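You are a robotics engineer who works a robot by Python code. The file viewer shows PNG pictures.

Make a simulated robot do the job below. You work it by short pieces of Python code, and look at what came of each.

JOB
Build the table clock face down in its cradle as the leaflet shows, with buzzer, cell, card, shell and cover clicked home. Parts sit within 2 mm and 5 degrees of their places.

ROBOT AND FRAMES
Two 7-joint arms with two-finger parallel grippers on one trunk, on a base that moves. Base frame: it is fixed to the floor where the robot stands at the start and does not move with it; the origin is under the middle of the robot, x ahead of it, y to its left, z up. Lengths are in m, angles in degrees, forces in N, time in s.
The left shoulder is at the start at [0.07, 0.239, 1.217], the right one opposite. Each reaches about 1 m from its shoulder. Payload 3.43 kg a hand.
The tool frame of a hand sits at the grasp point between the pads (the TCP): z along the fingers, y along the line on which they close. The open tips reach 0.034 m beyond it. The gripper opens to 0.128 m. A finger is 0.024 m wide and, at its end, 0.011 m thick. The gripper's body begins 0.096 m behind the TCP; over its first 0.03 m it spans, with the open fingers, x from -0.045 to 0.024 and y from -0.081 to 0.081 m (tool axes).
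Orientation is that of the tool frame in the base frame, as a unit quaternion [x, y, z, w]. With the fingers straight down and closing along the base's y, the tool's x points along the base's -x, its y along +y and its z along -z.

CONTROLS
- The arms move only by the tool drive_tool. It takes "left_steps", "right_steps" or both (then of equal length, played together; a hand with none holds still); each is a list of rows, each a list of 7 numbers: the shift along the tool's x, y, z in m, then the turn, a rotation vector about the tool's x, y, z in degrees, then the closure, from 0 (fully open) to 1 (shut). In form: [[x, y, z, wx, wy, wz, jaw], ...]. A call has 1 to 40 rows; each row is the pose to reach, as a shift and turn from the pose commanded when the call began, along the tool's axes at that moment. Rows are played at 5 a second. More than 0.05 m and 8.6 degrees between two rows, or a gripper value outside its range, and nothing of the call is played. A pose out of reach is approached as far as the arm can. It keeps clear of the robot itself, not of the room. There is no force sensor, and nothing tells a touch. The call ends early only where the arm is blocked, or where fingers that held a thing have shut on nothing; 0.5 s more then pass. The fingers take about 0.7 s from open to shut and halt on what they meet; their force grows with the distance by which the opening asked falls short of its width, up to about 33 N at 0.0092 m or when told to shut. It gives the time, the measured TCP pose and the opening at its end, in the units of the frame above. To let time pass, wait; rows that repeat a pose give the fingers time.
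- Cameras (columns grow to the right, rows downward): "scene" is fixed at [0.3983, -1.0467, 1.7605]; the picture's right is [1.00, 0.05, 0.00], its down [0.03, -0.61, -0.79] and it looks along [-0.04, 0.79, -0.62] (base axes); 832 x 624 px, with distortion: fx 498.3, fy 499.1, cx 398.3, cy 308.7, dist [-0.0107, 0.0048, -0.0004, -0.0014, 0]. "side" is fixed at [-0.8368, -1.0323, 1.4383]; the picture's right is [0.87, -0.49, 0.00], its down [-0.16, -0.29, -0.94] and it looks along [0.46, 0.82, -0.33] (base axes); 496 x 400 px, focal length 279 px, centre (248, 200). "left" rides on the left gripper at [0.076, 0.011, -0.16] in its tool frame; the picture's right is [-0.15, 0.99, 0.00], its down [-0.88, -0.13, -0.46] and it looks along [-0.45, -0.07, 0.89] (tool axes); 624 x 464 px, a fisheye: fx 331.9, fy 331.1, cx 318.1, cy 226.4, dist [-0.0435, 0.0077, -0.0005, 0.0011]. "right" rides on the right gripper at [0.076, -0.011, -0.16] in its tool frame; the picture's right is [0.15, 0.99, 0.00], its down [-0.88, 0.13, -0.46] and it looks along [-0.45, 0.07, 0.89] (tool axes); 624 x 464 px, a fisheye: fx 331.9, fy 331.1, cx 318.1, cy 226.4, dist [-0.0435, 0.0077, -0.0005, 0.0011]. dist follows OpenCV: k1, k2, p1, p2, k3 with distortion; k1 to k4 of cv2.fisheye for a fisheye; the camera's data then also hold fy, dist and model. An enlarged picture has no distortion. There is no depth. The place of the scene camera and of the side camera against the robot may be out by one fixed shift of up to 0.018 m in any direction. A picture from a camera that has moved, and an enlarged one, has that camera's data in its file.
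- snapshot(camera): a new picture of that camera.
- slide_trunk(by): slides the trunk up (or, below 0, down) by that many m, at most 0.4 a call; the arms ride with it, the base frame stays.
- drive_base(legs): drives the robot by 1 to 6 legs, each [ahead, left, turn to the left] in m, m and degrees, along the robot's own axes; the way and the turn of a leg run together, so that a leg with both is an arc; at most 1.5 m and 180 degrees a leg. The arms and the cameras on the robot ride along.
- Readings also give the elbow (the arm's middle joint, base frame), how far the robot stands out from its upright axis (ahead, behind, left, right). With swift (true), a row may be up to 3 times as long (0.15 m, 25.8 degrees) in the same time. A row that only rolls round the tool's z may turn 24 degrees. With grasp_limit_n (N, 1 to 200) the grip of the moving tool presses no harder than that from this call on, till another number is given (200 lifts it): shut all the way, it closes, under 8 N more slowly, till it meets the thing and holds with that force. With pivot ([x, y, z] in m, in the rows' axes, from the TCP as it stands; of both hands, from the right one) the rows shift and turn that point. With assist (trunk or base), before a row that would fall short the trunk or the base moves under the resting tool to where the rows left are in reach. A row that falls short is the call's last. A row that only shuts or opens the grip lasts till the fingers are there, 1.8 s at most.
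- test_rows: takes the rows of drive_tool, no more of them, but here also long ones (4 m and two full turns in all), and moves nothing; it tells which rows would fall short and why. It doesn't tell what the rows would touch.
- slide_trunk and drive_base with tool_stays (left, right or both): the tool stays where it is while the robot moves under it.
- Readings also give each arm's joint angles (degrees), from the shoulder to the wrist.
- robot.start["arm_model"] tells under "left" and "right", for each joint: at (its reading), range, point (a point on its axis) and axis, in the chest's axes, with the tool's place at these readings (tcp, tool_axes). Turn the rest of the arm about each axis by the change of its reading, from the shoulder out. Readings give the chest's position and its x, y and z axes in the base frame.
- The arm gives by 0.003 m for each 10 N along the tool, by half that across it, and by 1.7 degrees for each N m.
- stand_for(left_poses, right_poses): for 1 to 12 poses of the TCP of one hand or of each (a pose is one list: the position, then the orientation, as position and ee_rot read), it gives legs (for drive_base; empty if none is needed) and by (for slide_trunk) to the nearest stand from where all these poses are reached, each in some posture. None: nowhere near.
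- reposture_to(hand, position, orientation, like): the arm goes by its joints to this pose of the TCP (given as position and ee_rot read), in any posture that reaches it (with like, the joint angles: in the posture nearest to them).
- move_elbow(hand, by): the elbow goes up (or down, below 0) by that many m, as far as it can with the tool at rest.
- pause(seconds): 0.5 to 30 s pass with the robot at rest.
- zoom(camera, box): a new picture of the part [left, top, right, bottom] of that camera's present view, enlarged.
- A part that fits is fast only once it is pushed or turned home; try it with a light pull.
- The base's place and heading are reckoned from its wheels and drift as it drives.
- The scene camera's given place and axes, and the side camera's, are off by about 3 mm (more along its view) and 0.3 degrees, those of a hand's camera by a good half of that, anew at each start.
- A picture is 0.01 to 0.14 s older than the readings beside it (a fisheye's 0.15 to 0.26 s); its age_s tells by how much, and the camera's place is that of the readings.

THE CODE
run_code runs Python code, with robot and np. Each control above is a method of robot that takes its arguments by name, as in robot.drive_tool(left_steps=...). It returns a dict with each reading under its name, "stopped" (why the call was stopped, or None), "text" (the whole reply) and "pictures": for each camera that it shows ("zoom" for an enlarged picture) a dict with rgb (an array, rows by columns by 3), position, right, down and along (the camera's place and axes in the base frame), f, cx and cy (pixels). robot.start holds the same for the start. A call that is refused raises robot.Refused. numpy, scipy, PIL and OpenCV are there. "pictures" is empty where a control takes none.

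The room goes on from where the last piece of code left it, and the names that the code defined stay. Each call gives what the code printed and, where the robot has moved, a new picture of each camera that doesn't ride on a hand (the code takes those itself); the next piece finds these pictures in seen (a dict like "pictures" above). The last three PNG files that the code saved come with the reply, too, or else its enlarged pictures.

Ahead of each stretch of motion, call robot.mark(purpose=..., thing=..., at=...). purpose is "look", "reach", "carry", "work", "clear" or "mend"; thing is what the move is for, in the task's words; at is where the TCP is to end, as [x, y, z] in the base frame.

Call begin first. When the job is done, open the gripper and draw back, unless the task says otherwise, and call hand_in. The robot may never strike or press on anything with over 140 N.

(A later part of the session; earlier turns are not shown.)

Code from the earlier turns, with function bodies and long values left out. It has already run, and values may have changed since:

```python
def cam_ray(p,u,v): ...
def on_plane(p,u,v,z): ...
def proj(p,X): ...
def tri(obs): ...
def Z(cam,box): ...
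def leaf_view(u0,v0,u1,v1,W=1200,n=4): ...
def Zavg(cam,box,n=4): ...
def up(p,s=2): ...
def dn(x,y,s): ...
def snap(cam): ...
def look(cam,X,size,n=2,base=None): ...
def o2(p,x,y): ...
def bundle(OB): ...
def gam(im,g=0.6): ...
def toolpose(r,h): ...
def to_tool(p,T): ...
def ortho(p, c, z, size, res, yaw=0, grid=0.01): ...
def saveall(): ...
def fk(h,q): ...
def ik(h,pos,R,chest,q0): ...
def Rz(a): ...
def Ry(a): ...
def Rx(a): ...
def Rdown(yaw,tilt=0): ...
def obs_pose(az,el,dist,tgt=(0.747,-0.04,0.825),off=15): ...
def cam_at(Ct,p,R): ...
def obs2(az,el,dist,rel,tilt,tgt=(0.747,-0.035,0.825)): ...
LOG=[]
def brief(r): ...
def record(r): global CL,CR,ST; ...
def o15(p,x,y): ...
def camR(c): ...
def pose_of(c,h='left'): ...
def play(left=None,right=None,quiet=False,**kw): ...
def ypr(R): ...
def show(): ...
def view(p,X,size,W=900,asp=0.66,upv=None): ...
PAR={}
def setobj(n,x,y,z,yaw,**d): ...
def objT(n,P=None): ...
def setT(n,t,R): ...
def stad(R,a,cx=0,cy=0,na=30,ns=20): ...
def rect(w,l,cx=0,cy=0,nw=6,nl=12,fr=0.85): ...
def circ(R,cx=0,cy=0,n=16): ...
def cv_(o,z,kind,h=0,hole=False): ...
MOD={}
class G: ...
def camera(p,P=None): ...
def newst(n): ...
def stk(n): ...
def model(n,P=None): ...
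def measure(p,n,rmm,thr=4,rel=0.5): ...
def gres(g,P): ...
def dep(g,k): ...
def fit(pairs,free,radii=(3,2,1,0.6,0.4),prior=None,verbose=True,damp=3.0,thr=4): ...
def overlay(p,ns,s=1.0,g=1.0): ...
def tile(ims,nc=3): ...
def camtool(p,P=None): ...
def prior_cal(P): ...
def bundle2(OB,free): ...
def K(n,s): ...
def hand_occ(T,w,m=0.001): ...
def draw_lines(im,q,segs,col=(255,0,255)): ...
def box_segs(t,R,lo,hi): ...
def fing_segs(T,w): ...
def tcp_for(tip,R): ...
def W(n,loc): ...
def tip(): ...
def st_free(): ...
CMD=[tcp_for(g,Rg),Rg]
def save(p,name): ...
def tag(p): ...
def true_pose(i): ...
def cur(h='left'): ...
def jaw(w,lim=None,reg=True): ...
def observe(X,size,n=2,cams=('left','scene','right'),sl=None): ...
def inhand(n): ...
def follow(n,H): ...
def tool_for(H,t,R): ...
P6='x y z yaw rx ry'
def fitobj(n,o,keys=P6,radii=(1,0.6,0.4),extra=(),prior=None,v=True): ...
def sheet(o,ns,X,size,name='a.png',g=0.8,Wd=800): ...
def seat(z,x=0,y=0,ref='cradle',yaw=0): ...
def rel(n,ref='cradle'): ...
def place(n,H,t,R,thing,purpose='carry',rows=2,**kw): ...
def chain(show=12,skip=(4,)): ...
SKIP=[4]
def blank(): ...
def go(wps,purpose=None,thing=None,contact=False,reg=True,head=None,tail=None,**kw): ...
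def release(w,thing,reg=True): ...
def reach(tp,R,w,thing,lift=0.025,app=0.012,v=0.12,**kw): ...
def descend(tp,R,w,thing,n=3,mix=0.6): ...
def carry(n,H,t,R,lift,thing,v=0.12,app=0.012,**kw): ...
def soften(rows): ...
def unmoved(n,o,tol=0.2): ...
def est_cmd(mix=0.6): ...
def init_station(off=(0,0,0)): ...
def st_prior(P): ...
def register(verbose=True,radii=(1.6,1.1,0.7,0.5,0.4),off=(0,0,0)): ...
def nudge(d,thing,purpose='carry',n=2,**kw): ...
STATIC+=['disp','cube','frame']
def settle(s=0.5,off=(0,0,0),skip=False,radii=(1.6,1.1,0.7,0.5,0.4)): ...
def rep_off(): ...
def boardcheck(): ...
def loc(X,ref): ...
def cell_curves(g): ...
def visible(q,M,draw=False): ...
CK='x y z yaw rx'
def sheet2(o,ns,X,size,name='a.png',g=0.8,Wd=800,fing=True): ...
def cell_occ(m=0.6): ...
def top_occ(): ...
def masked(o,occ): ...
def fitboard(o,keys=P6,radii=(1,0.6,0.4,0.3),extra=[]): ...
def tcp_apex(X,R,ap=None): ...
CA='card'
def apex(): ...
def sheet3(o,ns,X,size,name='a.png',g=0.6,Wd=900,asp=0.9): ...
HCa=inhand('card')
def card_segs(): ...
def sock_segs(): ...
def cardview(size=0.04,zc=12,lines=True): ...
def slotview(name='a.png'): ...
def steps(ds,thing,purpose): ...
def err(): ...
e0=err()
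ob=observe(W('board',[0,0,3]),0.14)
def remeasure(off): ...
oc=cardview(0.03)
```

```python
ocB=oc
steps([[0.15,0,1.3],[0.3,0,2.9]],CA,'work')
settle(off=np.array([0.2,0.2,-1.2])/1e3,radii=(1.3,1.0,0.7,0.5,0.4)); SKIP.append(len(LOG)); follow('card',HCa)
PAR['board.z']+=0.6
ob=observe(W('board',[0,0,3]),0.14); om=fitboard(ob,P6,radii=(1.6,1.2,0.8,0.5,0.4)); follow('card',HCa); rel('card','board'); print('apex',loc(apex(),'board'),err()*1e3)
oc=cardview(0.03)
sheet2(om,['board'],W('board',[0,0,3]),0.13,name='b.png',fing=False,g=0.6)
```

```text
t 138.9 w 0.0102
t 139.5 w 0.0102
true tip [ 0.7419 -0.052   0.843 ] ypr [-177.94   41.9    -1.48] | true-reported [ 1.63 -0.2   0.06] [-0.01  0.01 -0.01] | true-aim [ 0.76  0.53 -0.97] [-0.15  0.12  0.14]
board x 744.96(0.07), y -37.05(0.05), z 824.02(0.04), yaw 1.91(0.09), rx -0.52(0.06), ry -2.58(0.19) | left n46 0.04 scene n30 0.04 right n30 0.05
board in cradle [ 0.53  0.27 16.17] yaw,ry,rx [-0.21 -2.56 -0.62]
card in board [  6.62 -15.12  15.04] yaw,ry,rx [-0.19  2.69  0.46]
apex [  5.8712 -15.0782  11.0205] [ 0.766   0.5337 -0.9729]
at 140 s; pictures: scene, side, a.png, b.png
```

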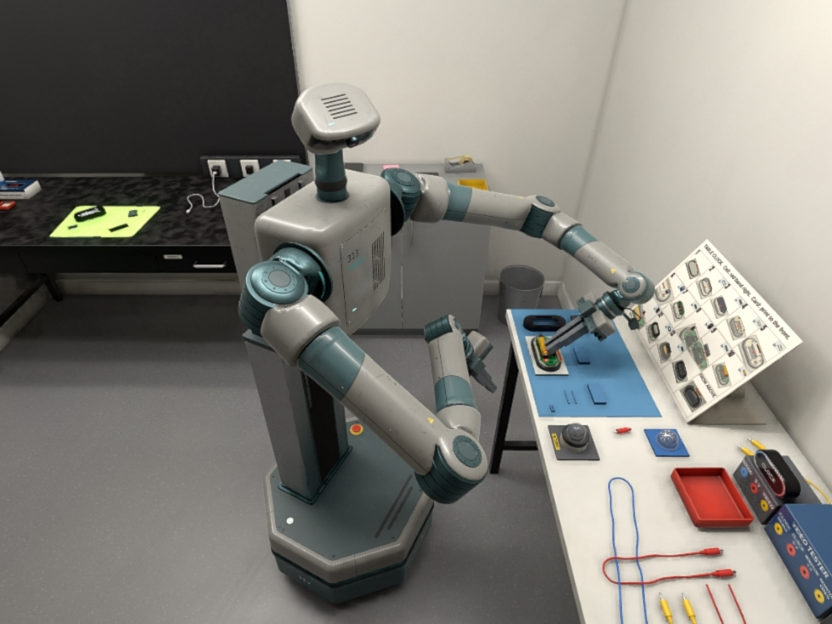

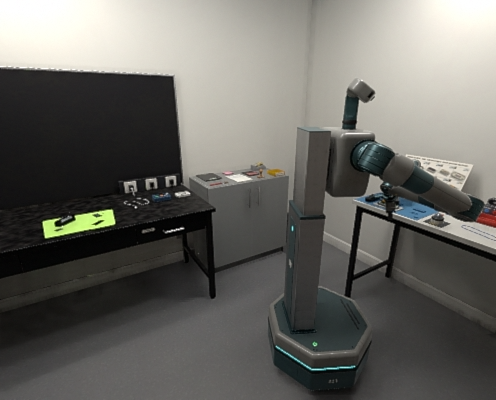

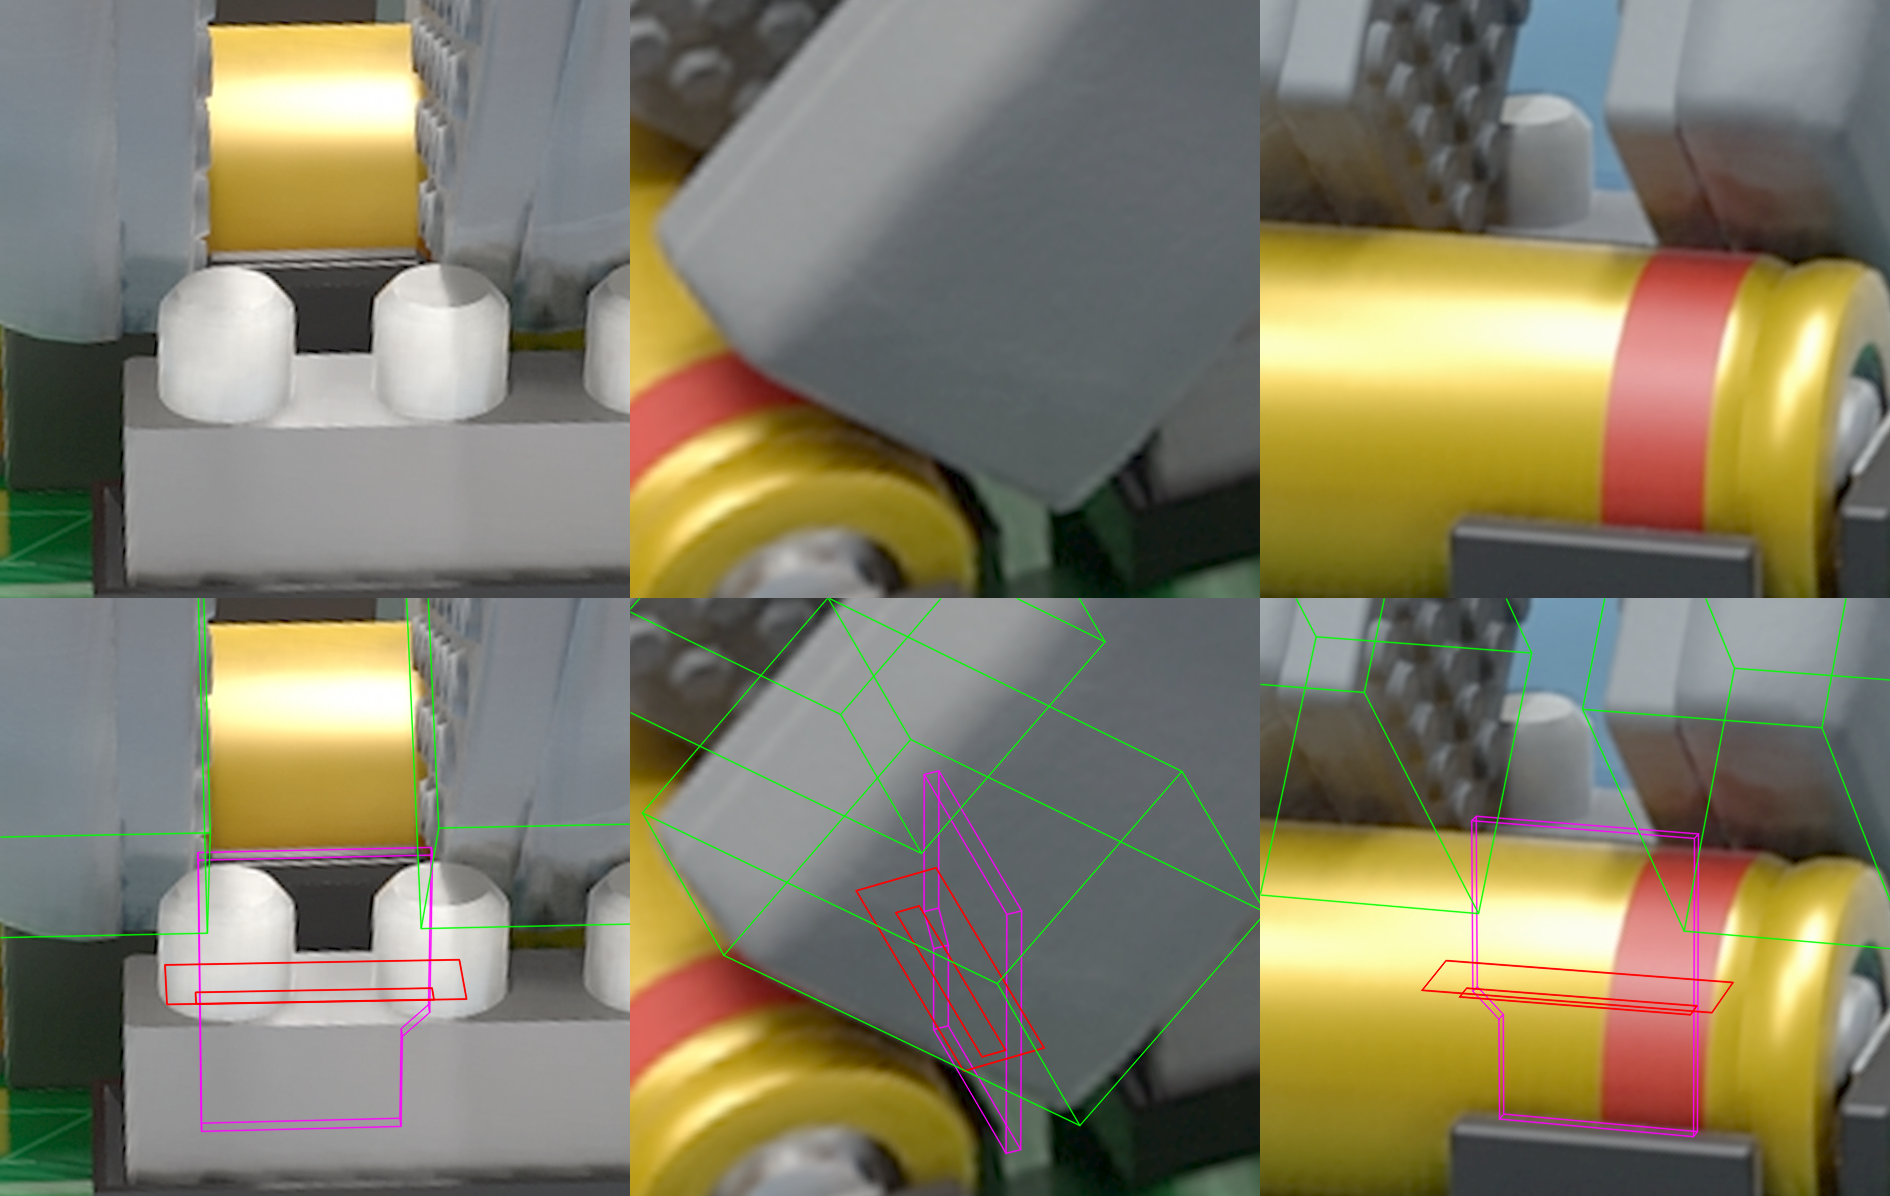

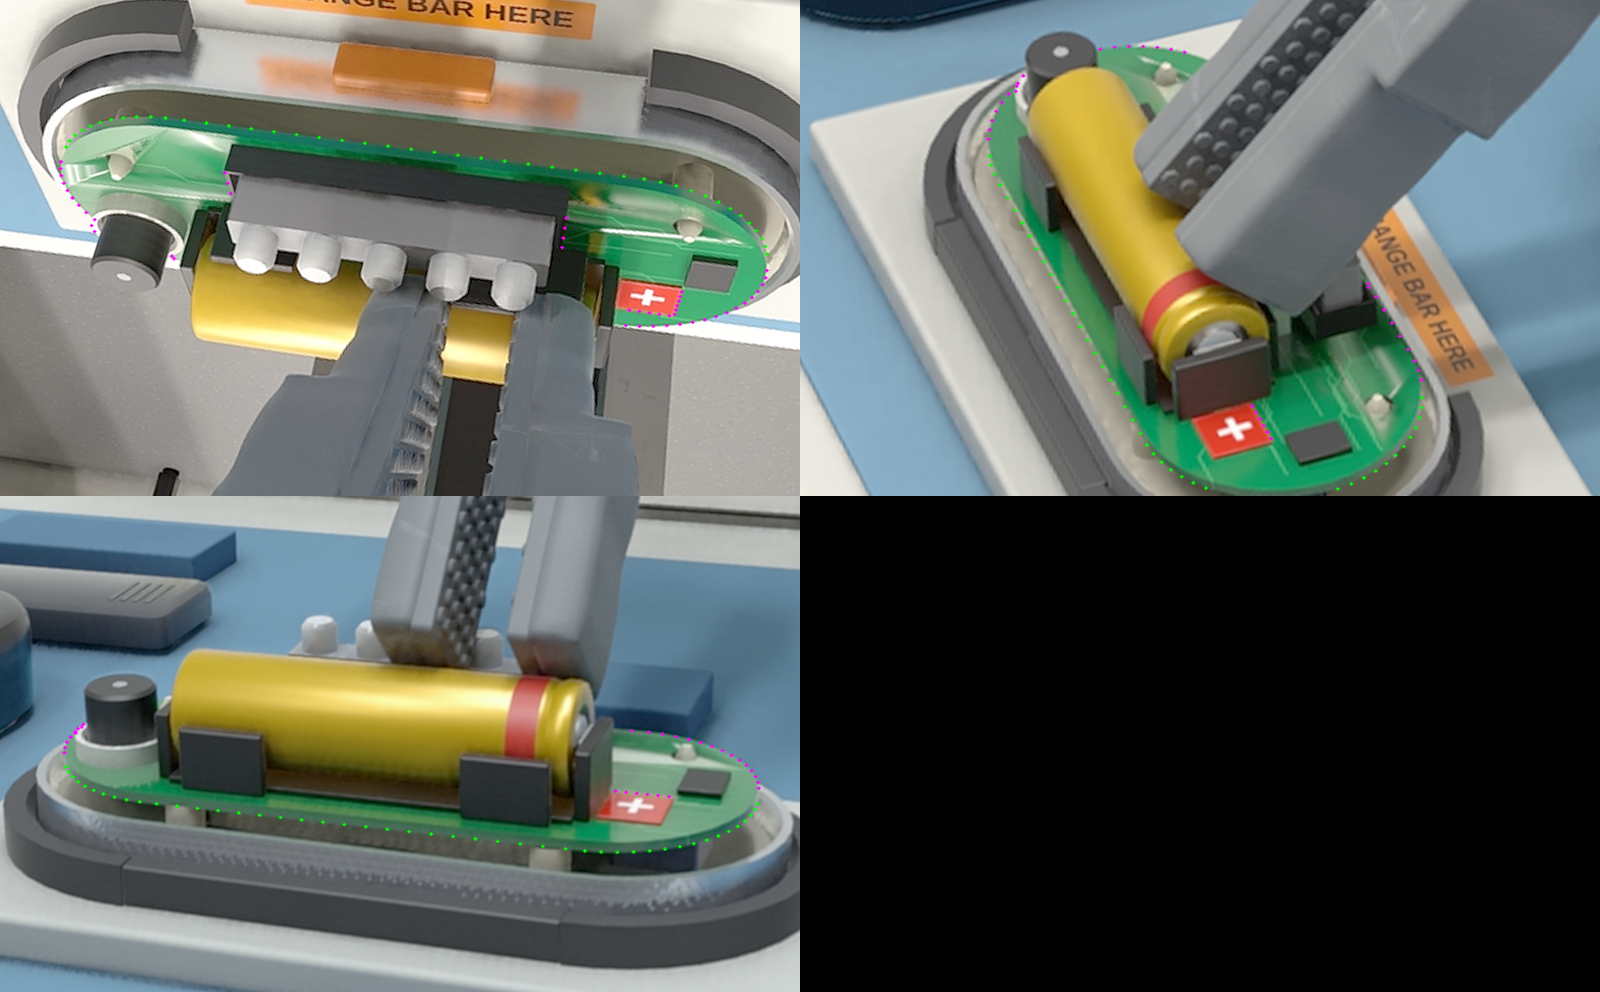

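```python
steps([[-0.2,-0.1,-1.0],[-0.4,-0.2,-1.75]],CA,'work')
release(0.018,CA,reg=False)
register(False,(1.3,1.0,0.7,0.5,0.4),off=np.array([0.4,0.3,-0.9])/1e3)
setT('board',*seat(15.0,0.1,0,yaw=-0.3))
ob=observe(W('board',[0,0,3]),0.14); om=fitboard(ob,P6,radii=(1.2,0.8,0.5,0.4)); print('apex',loc(apex(),'board'),err()*1e3)
setT('card',*seat(15,5.2,-15,ref='board')); setT('cell',*seat(10.3,-9,0,ref='board')); PAR['cell.ry']=0
oc=cardview(0.03); save(np.zeros((8,8,3),np.uint8),'b.png')
```

```text
t 140.1 w 0.0102
t 141.0 w 0.0183
true tip [ 0.7417 -0.0534  0.8415] ypr [-177.94   41.97   -1.49] | true-reported [ 1.42 -0.22 -0.68] [ 0.1  -0.03 -0.03] | true-aim [ 0.98 -0.6  -0.66] [-0.16  0.18  0.14]
board x 744.25(0.07), y -37.73(0.05), z 822.87(0.05), yaw 1.58(0.09), rx -0.01(0.06), ry -0.43(0.19) | left n39 0.05 scene n38 0.09 right n32 0.04
board in cradle [-0.2  -0.39 15.03] yaw,ry,rx [-0.54 -0.43 -0.02]
apex [  6.0529 -15.6254  11.0819] [ 0.9893 -0.6104 -0.6561]
at 141 s; pictures: scene, side, a.png, b.png
```

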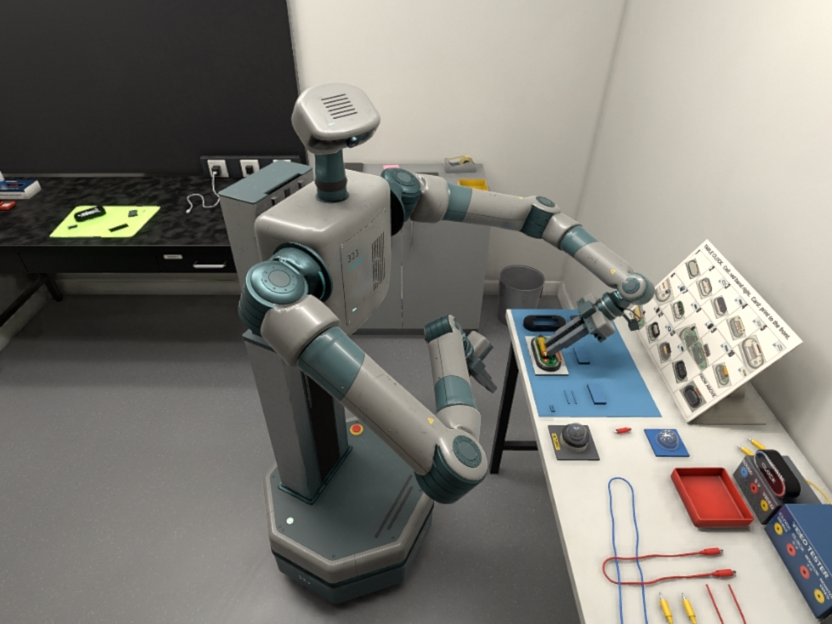

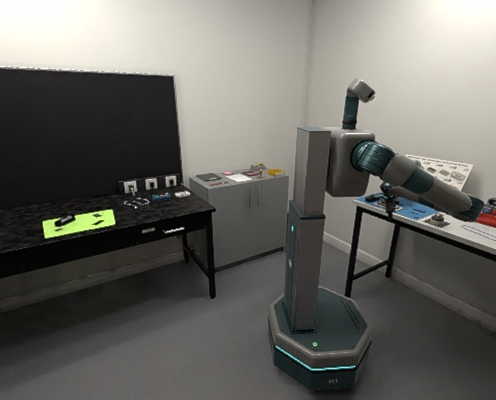

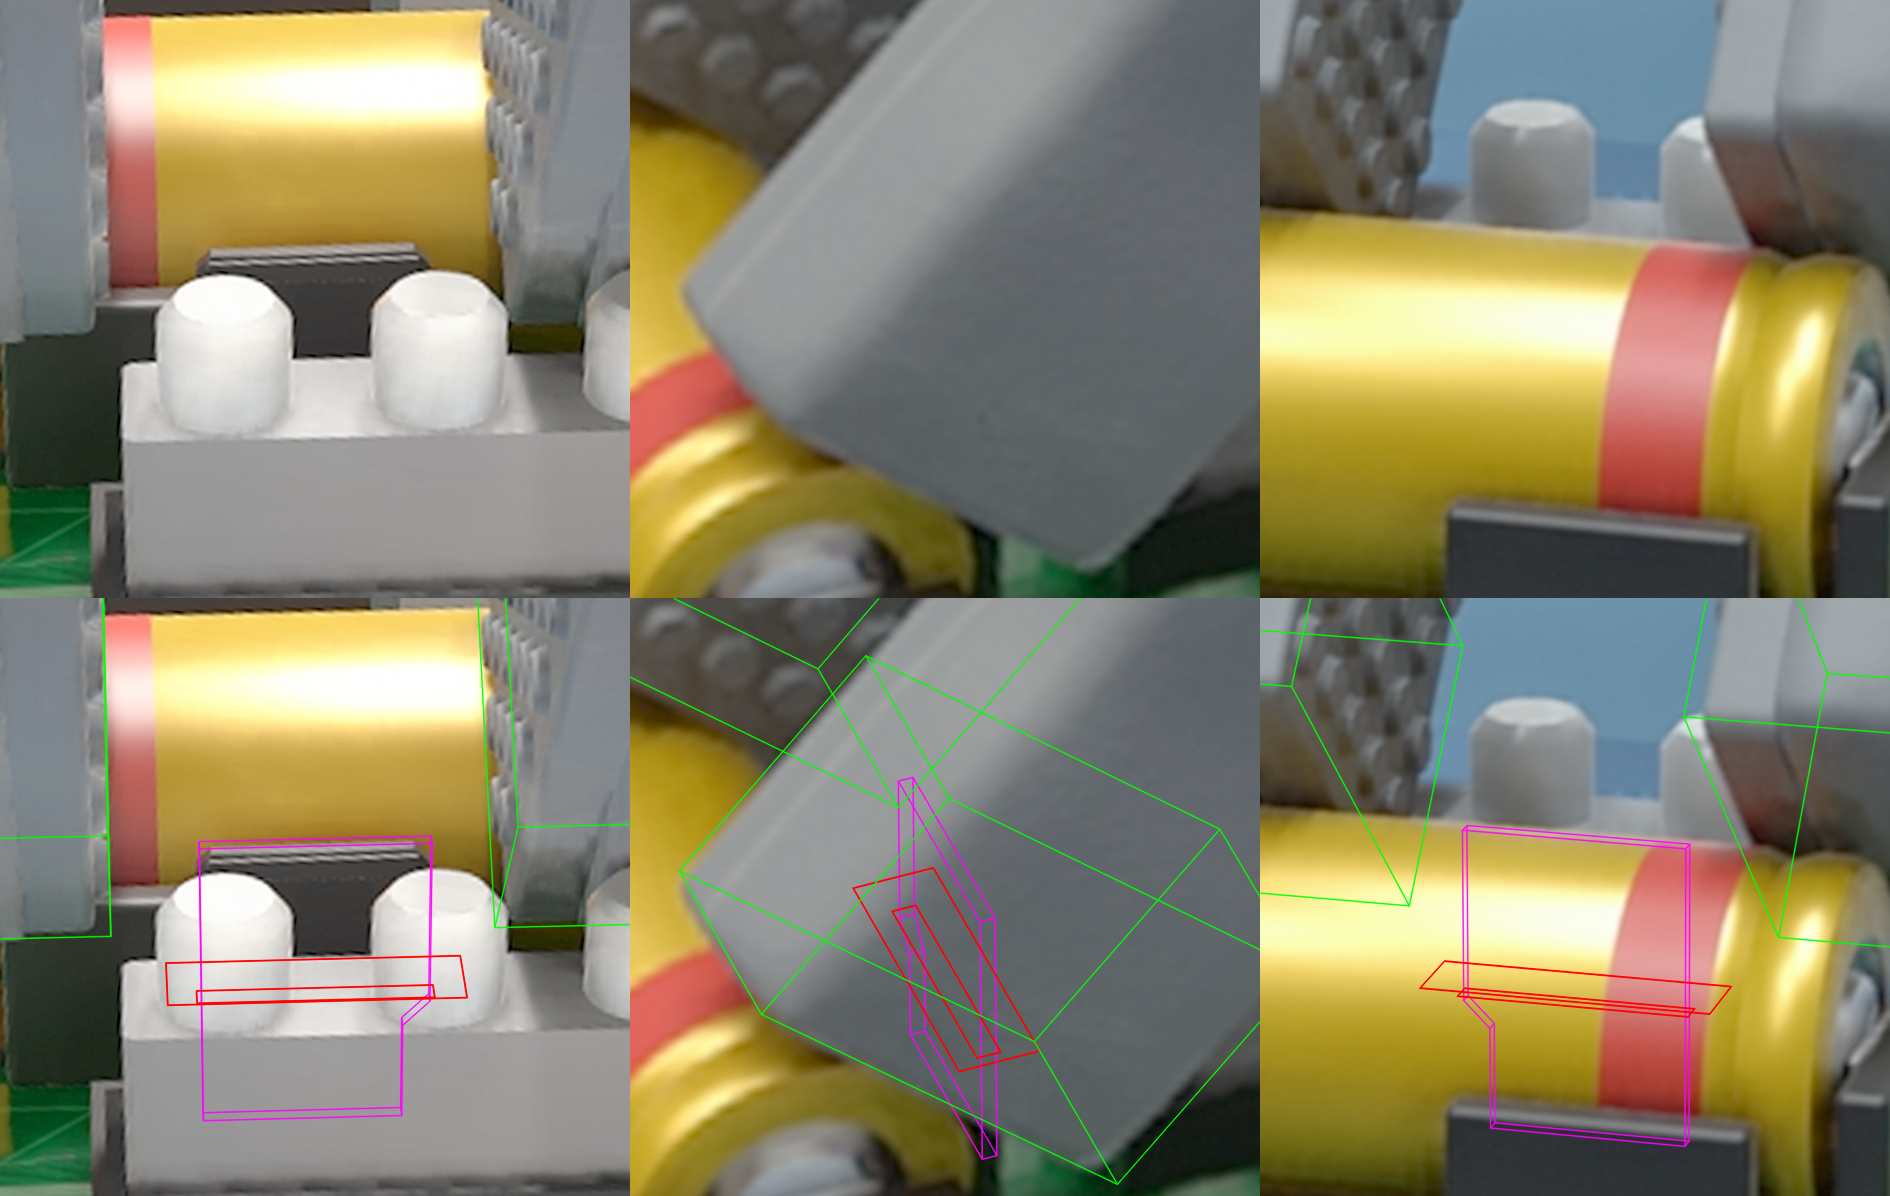

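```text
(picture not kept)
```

```python
osh=observe(W('shell',[0,0,-10]),0.15,n=4)
ims=[]
for c,p in osh.items():
    v=view(p,W('shell',[-5,0,-12]),0.14,940,0.55,upv=[0,0,1]); ims.append(gam(v['rgb'],0.4))
ims.append(overlay(dict(view(osh['right'],W('shell',[-5,0,-12]),0.14,940,0.55,upv=[0,0,1])),['shell'],1,0.4))
save(tile(ims,2),'a.png')
save(leaf_view(0.2,0.69,1.0,1.0,1800,3),'b.png')
```

```text
at 141 s; pictures: a.png, b.png
```

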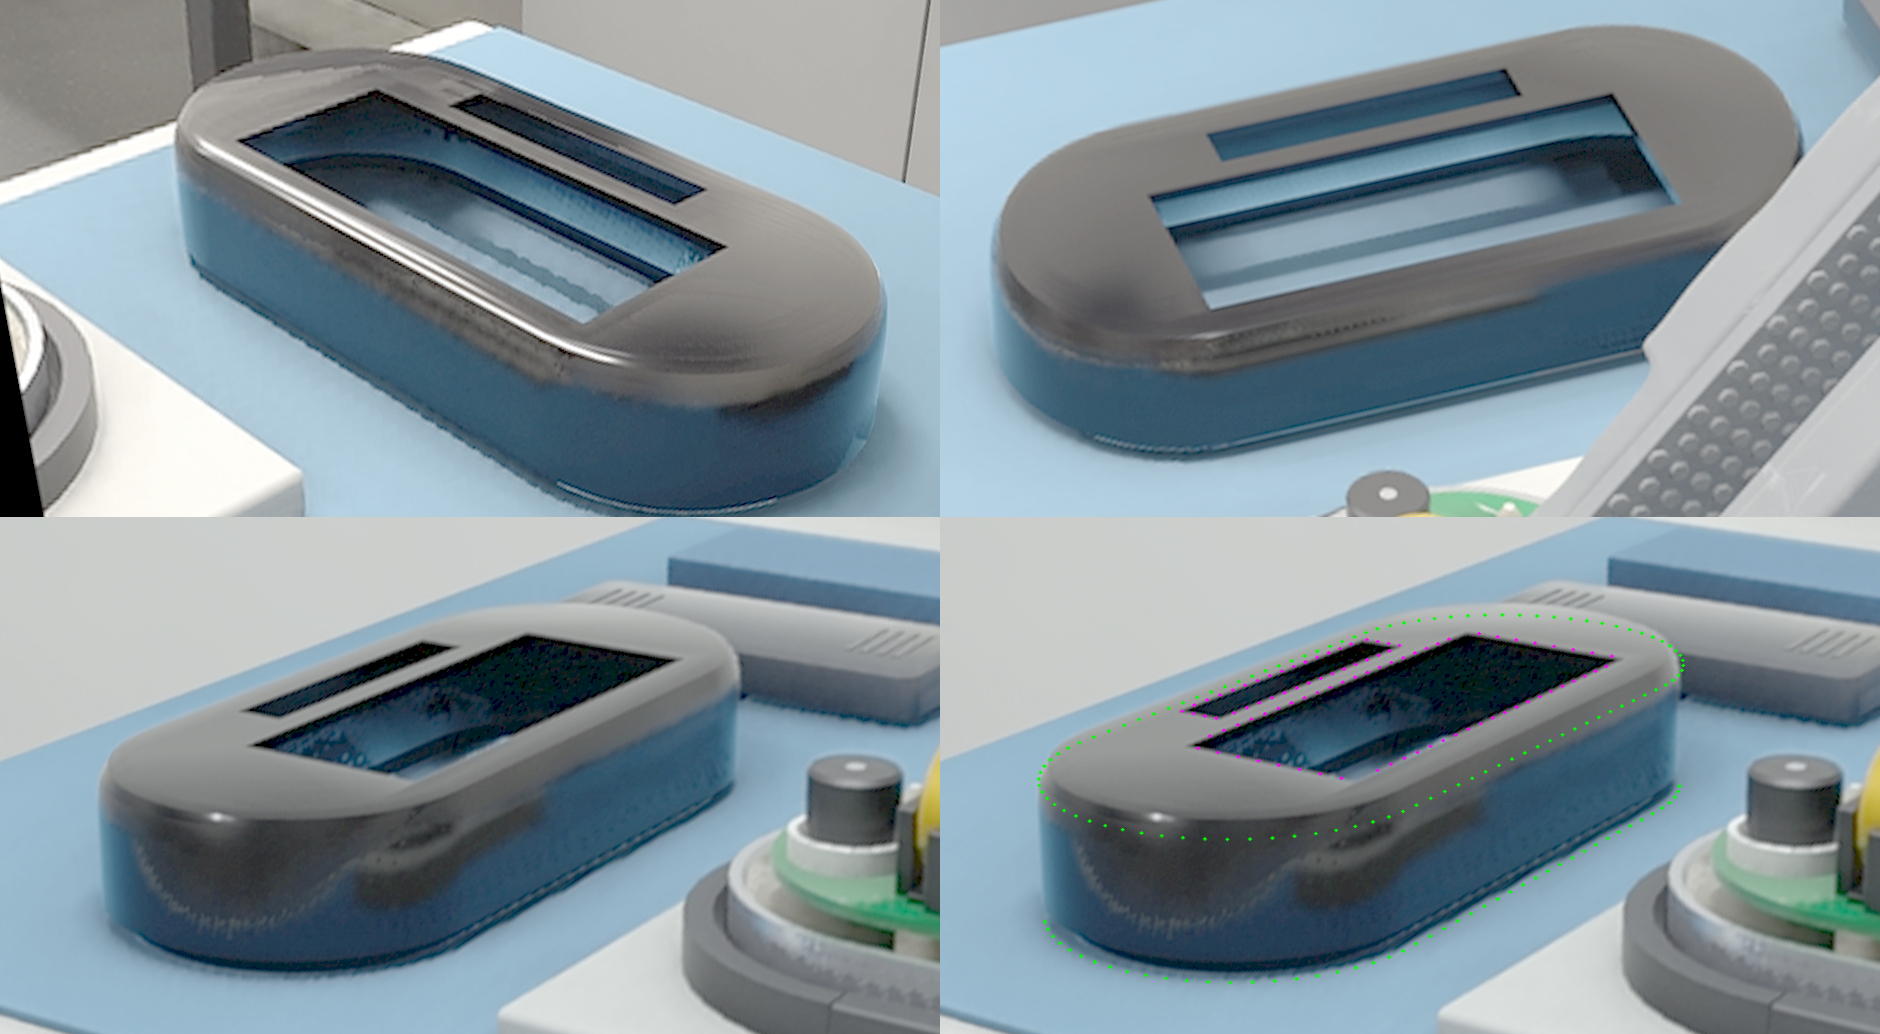

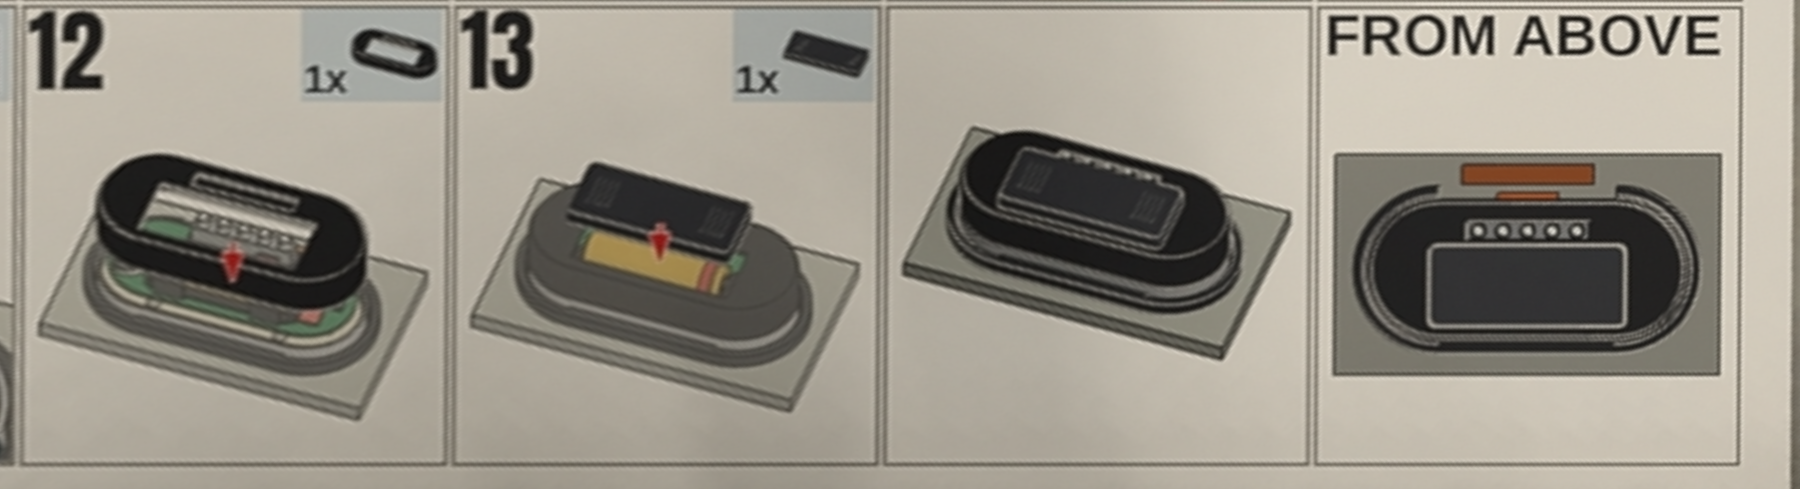

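```python
SHL='shell'
PAR['shell.wx']=-6.5; t,R=objT('shell'); setT('shell',t+R@[0.0005,0,0],R); PAR['shell.kx']-=0.5
Rg=Rdown(182.2)
est_cmd(0.0); CMD[0]=CMD[0]-np.array([0.0006,-0.0003,-0.0002]); p0,R0_=CMD
p1=tcp_for(W('shell',[0,0,6]),Rg); zt=p0[2]+0.028
go([([p0[0],p0[1],zt],R0_,None),([p1[0],p1[1],zt],Rg,0.072),(p1,Rg,0.072)],'reach',SHL,contact=True,v=0.11,w=28,blend=0.013,reg=False)
register(False,(3,2.5,1.6,1.1,0.7,0.5,0.4),off=[0,0,0.001]); SKIP.append(len(LOG))
o=observe(W('shell',[0,0,-5]),0.16)
print(unmoved('shell',o), loc(tip(),'shell'))
sheet2(o,['shell'],W('shell',[0,0,-8]),0.19,g=0.5)
ob=observe(W('board',[0,0,0]),0.15); fitobj('bezel',masked(ob,cell_occ()+top_occ()+[(*objT('board'),np.array([-.023,-.05,-.0016]),np.array([.023,.05,0]))]),'x y z yaw'); rel('bezel'); om=fitboard(ob); fitobj('key',masked(ob,cell_occ())); rel('key','board'); rel('key','bezel')
sheet2(ob,['bezel','key','card'],W('board',[0,0,0]),0.15,name='b.png',g=0.6,fing=False)
```

```text
t 144.2 rows 14 w 0.0711 j [62.8, 73.7, -76.8, 119.4, -103.2, 82.5, 72.5]
true tip [0.7632 0.0935 0.8289] ypr [-177.65    0.06    0.35] | true-reported [-1.14 -0.99  0.63] [0.12 0.13 0.22] | true-aim [-1.13  0.77  0.04] [0.35 0.06 0.15]
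check shell 0.13 37 50
True [0.8092 1.0967 6.0418]
bezel x 744.35(0.03), y -37.55(0.06), z 819.72(0.05), yaw 1.83(0.06) | left n77 0.18 scene n93 0.04 right n37 0.09
bezel in cradle [-0.09 -0.21 11.88] yaw,ry,rx [-0.29  0.   -0.  ]
board x 744.30(0.06), y -37.83(0.08), z 822.95(0.07), yaw 1.49(0.10), rx 0.03(0.08), ry 0.37(0.26) | left n31 0.37 scene n54 0.05 right n32 0.09
board in cradle [-0.16 -0.48 15.11] yaw,ry,rx [-0.63  0.37  0.04]
key x 759.99(0.04), y -36.99(0.05), z 835.23(0.04), yaw 1.32(0.11), rx 0.14(0.10), ry 0.13(0.49) | left n96 0.04 scene n101 0.04 right n60 0.06
key in board [15.63  0.44 12.38] yaw,ry,rx [-0.17 -0.24  0.1 ]
key in bezel [15.64  0.06 15.51] yaw,ry,rx [-0.51  0.13  0.14]
at 144 s; pictures: scene, side, a.png, b.png
```

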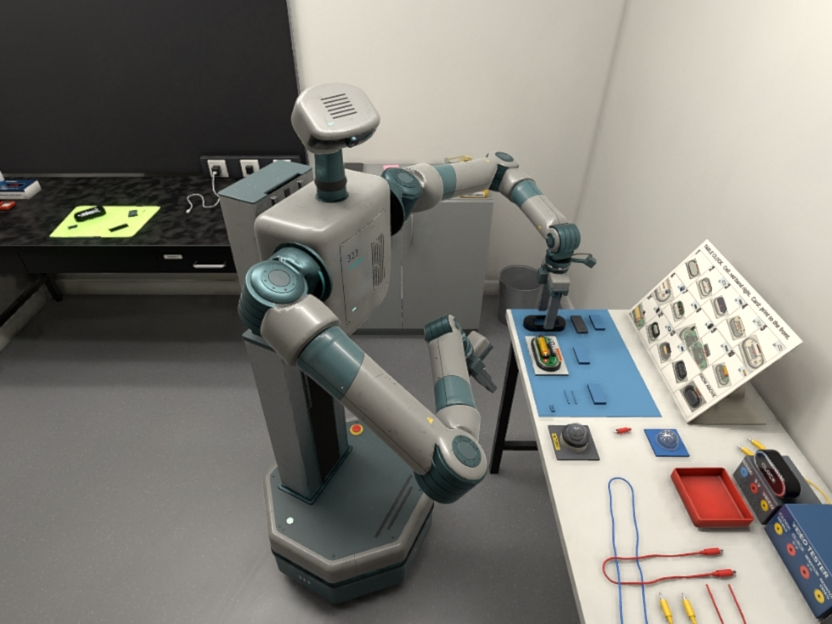

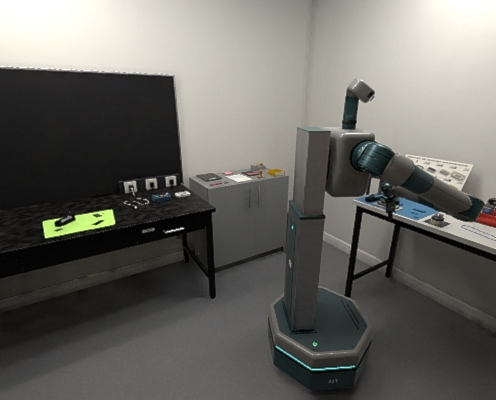

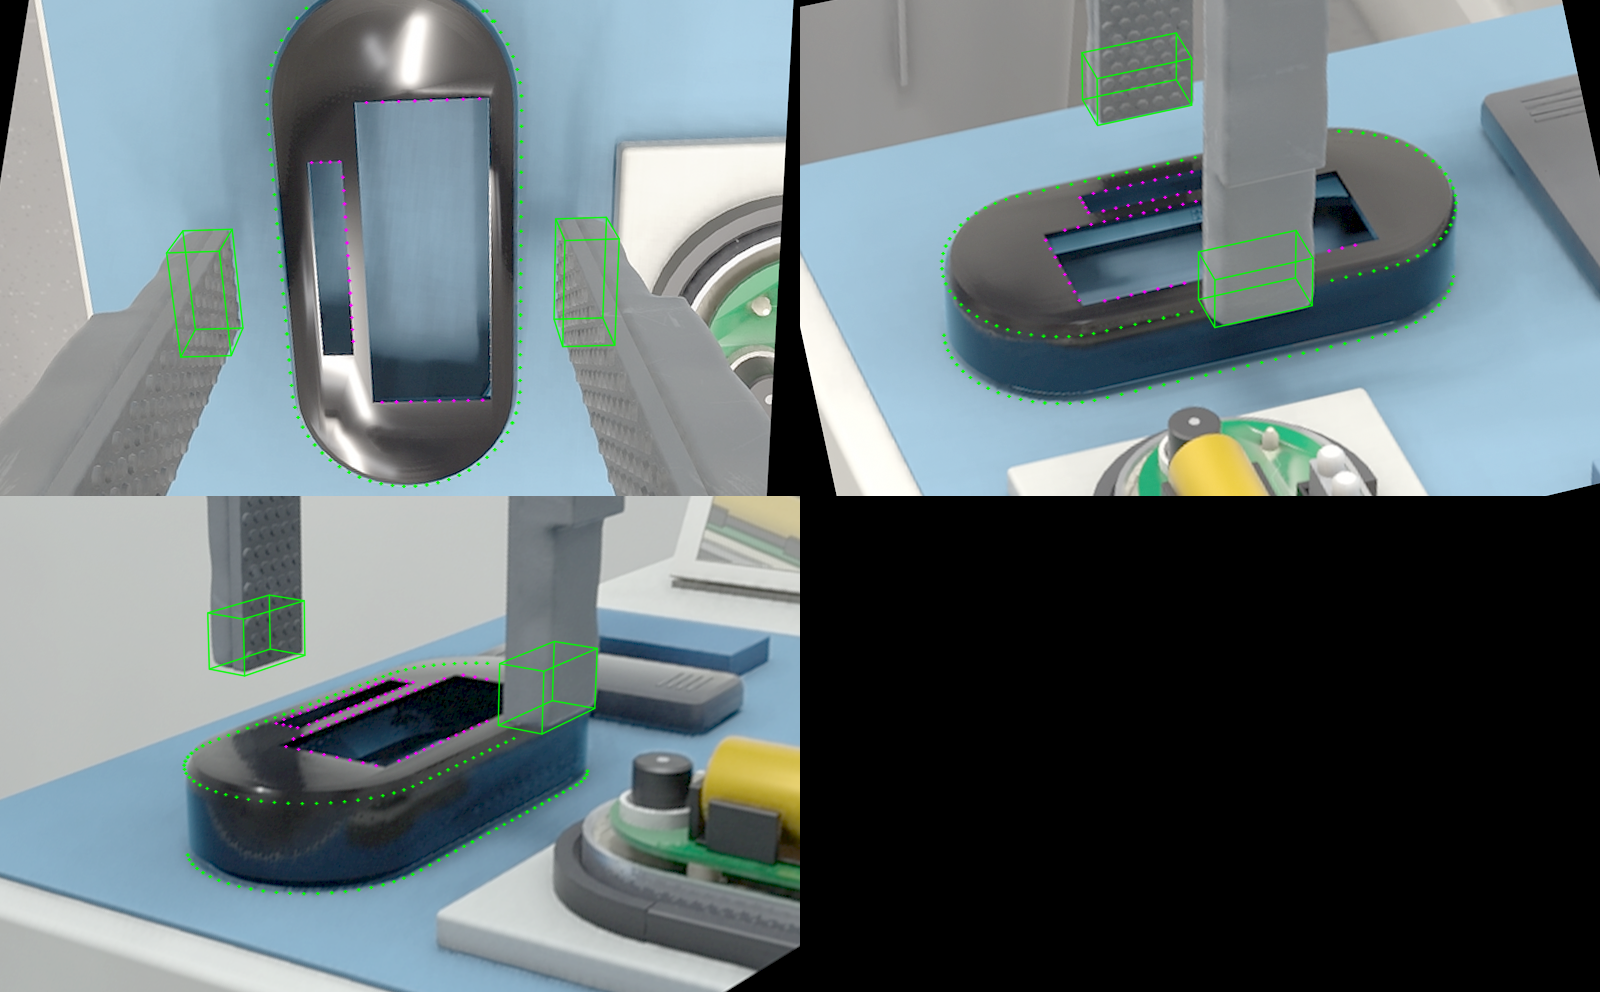

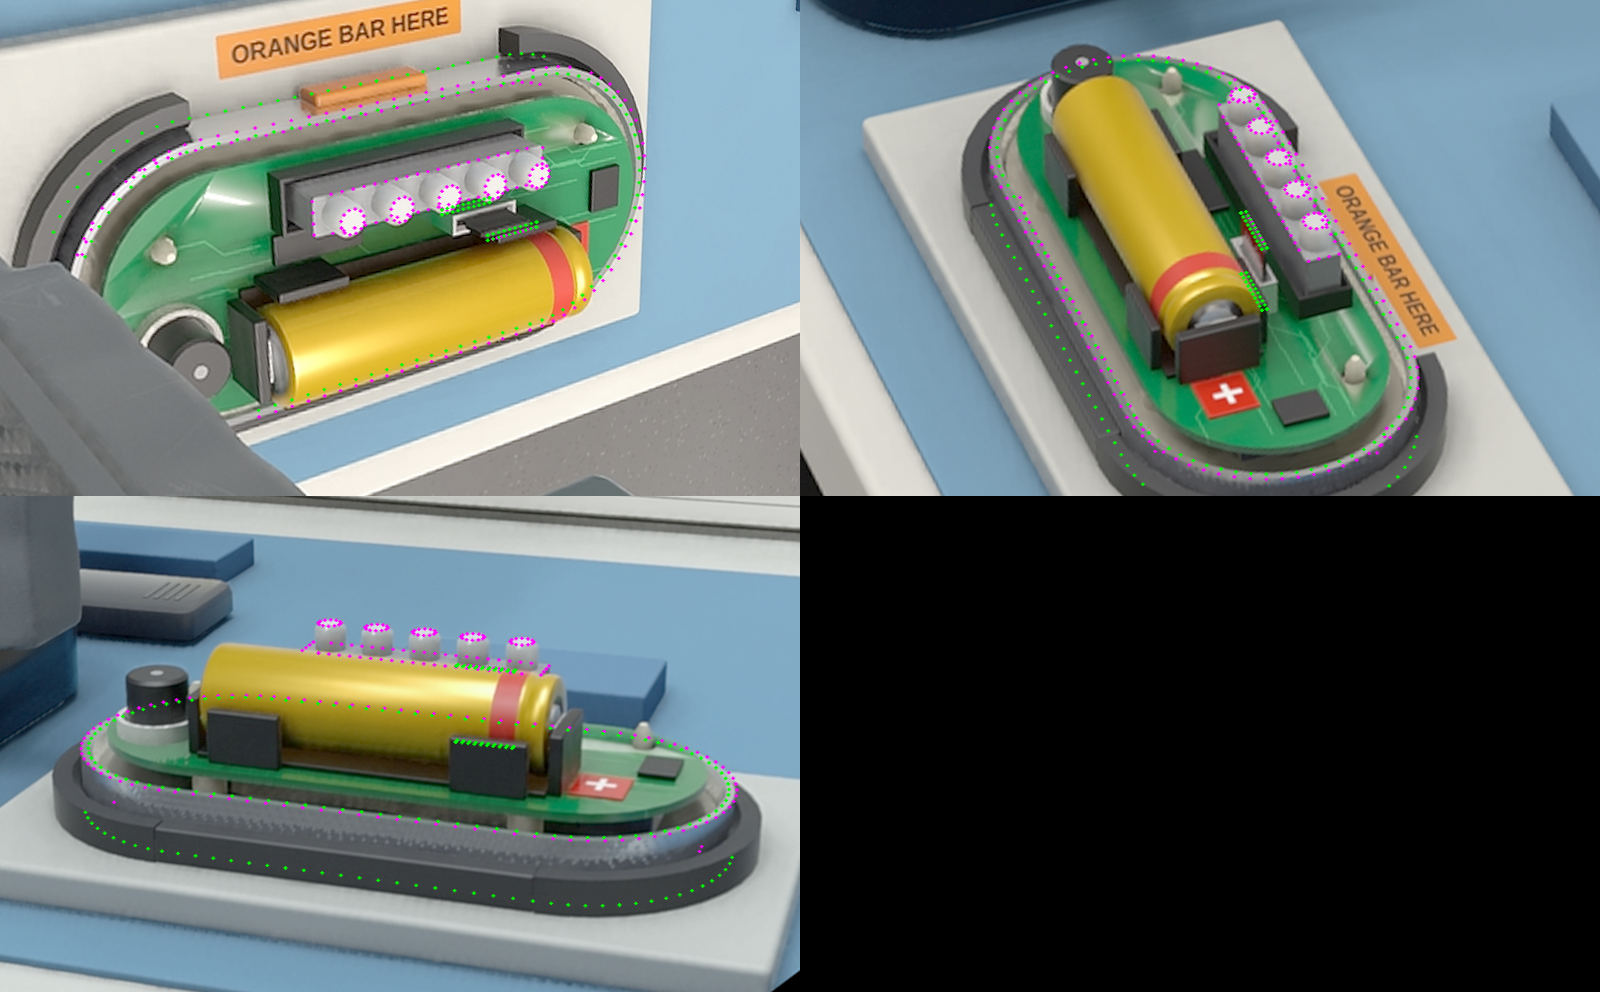

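```python
descend(W('shell',[0,0,-12.5]),Rg,0.066,SHL,n=4,mix=0.3)
STATIC.remove('shell')
print(loc(tip(),'shell'))
jaw(0,30)
o=observe(W('shell',[0,0,-5]),0.16)
fitobj('shell',o,P6); HS=inhand('shell')
sheet2(o,['shell'],W('shell',[0,0,-8]),0.21,g=0.5); save(np.zeros((8,8,3),np.uint8),'b.png')
```

```text
t 145.9 rows 4 w 0.0653 j [60.9, 73.2, -77.4, 118.4, -105.1, 80.1, 72.3]
true tip [0.7639 0.0919 0.8086] ypr [-177.64   -0.06   -0.21] | true-reported [-0.36 -0.44 -1.11] [-0.07  0.22  0.14] | true-aim [-0.47 -0.88 -1.72] [-0.21 -0.06  0.16]
[ -0.862    0.5033 -14.2214]
t 146.8 w 0.0546
true tip [0.7647 0.0913 0.8101] ypr [-177.89   -0.33    0.05] | true-reported [ 0.21 -0.64  0.47] [ 0.25 -0.13 -0.09] | true-aim [ 0.36 -1.42 -0.26] [ 0.05 -0.33 -0.09]
shell x 764.59(0.07), y 92.22(0.16), z 822.89(0.11), yaw 92.25(0.19), rx -0.11(0.17), ry 0.18(0.17) | left n18 0.03 scene n33 0.11 right n69 0.08
in hand shell [ 0.11 -0.63 20.81] [-89.93  -0.38  -0.  ]
at 147 s; pictures: scene, side, a.png, b.png
```

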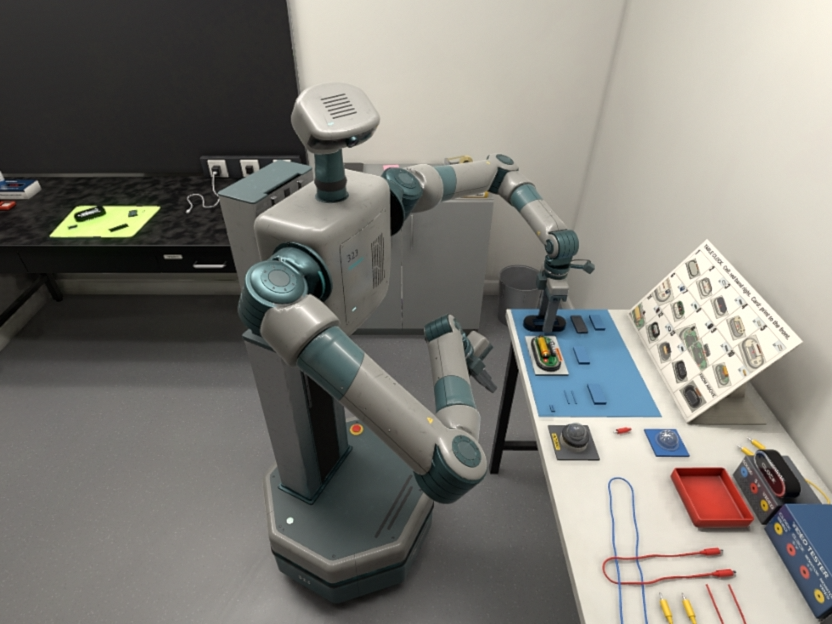

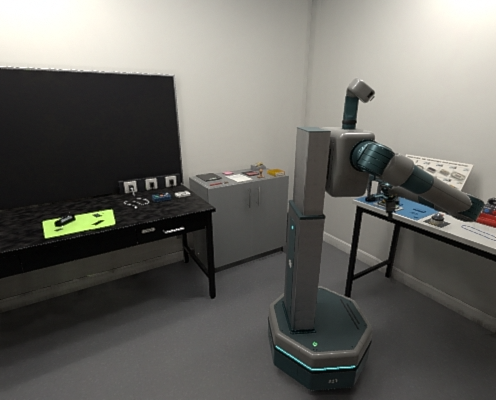

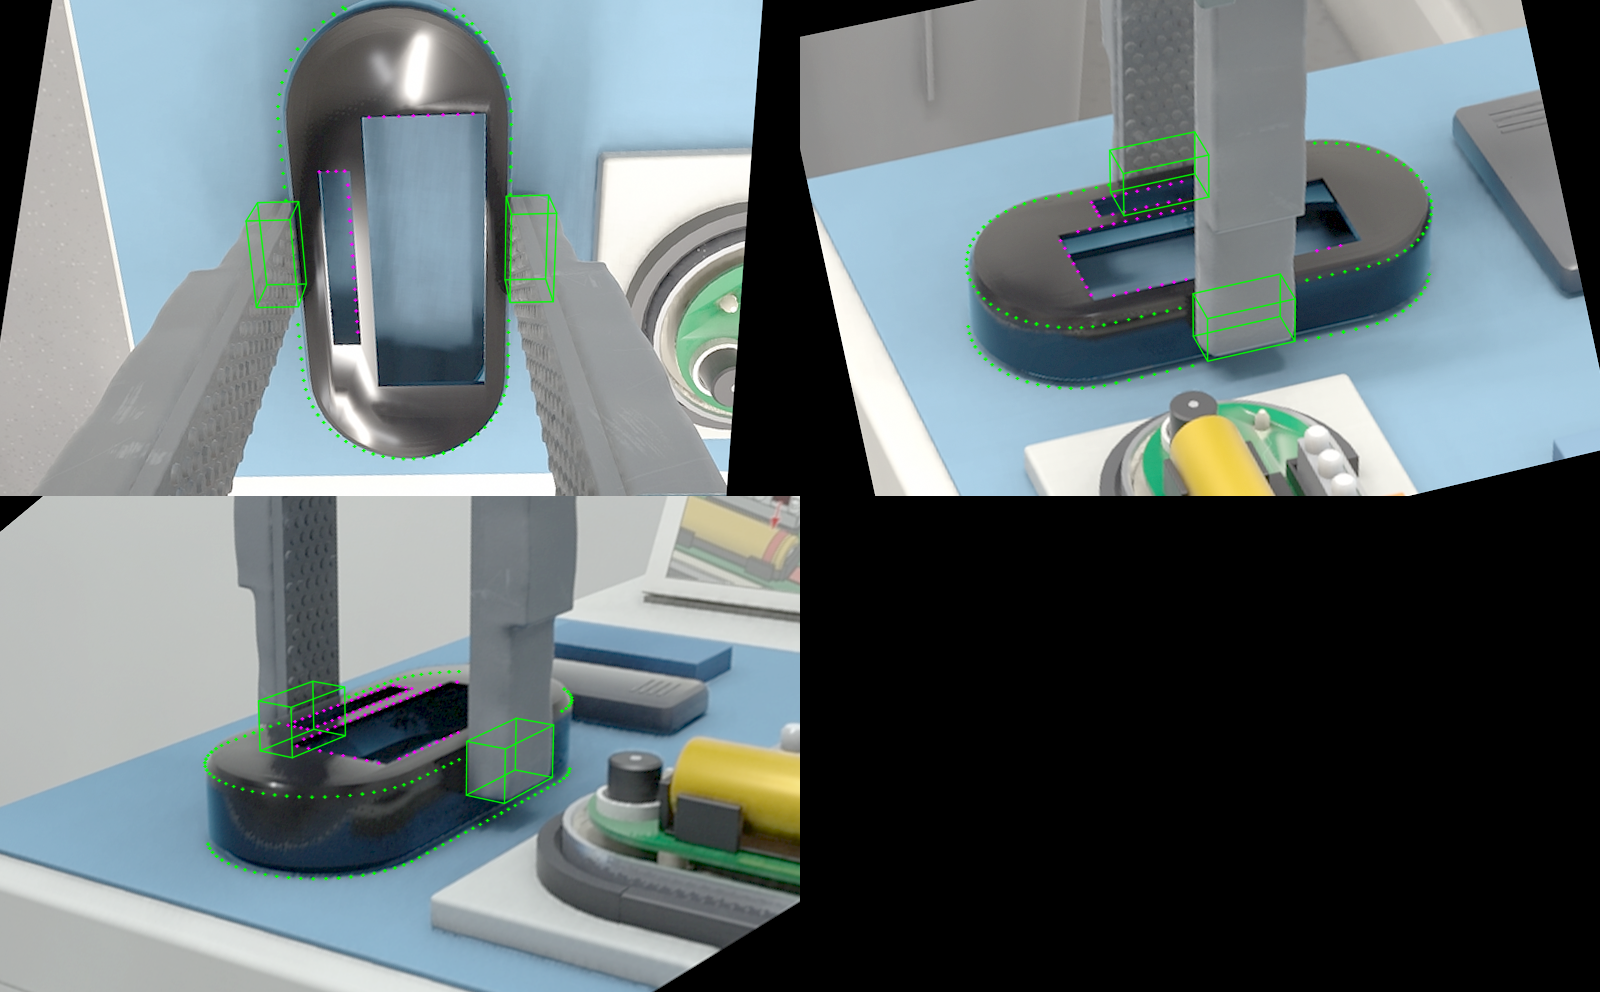

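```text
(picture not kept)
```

```python
M0=MOD['shell']
def side_lines(Rs,z):
    s=np.r_[np.linspace(-33,-14,10),np.linspace(14,33,10)]
    return cv_((np.r_[np.c_[np.full(20,Rs),s],np.c_[np.full(20,-Rs),s]],np.r_[np.tile([1,0],(20,1)),np.tile([-1,0],(20,1))]),z,0)
t,R=objT('shell'); setT('shell',t-R@[0.00055,0,0],R); PAR['shell.wx']+=0.55; PAR['shell.kx']+=0.55
for k in 'x y z yaw rx ry'.split(): PAR['sho.'+k]=PAR['shell.'+k]
PAR['sho.Rs']=27.4; MOD['sho']=lambda g:[side_lines(g.Rs,-4.5)]
fit([(o['left'],'sho')],K('sho','y yaw Rs'),radii=(1,0.6,0.4))
rel('sho','shell'); inhand('sho'); HS=inhand('shell'); print(PAR['shell.wx'],PAR['shell.kx'])
v=view(o['left'],W('shell',[0,0,0]),0.09,1000,1.5,upv=[1,0,0]); v['occ']=o['left']['occ']; save(overlay(v,['shell','sho'],1,0.6),'a.png')
```

```text
l109/sho n37 0.01
sho.y 91.29(0.04), sho.yaw 92.29(0.08), sho.Rs 27.31(0.03)
sho in shell [-0.39  0.02 -0.  ] yaw,ry,rx [ 0.04  0.   -0.  ]
in hand sho [ 0.1   0.3  20.82] [-89.9   -0.38  -0.  ]
in hand shell [ 0.11 -0.08 20.81] [-89.93  -0.38  -0.  ]
-5.95 16.00907581747318
at 147 s; pictures: a.png
```

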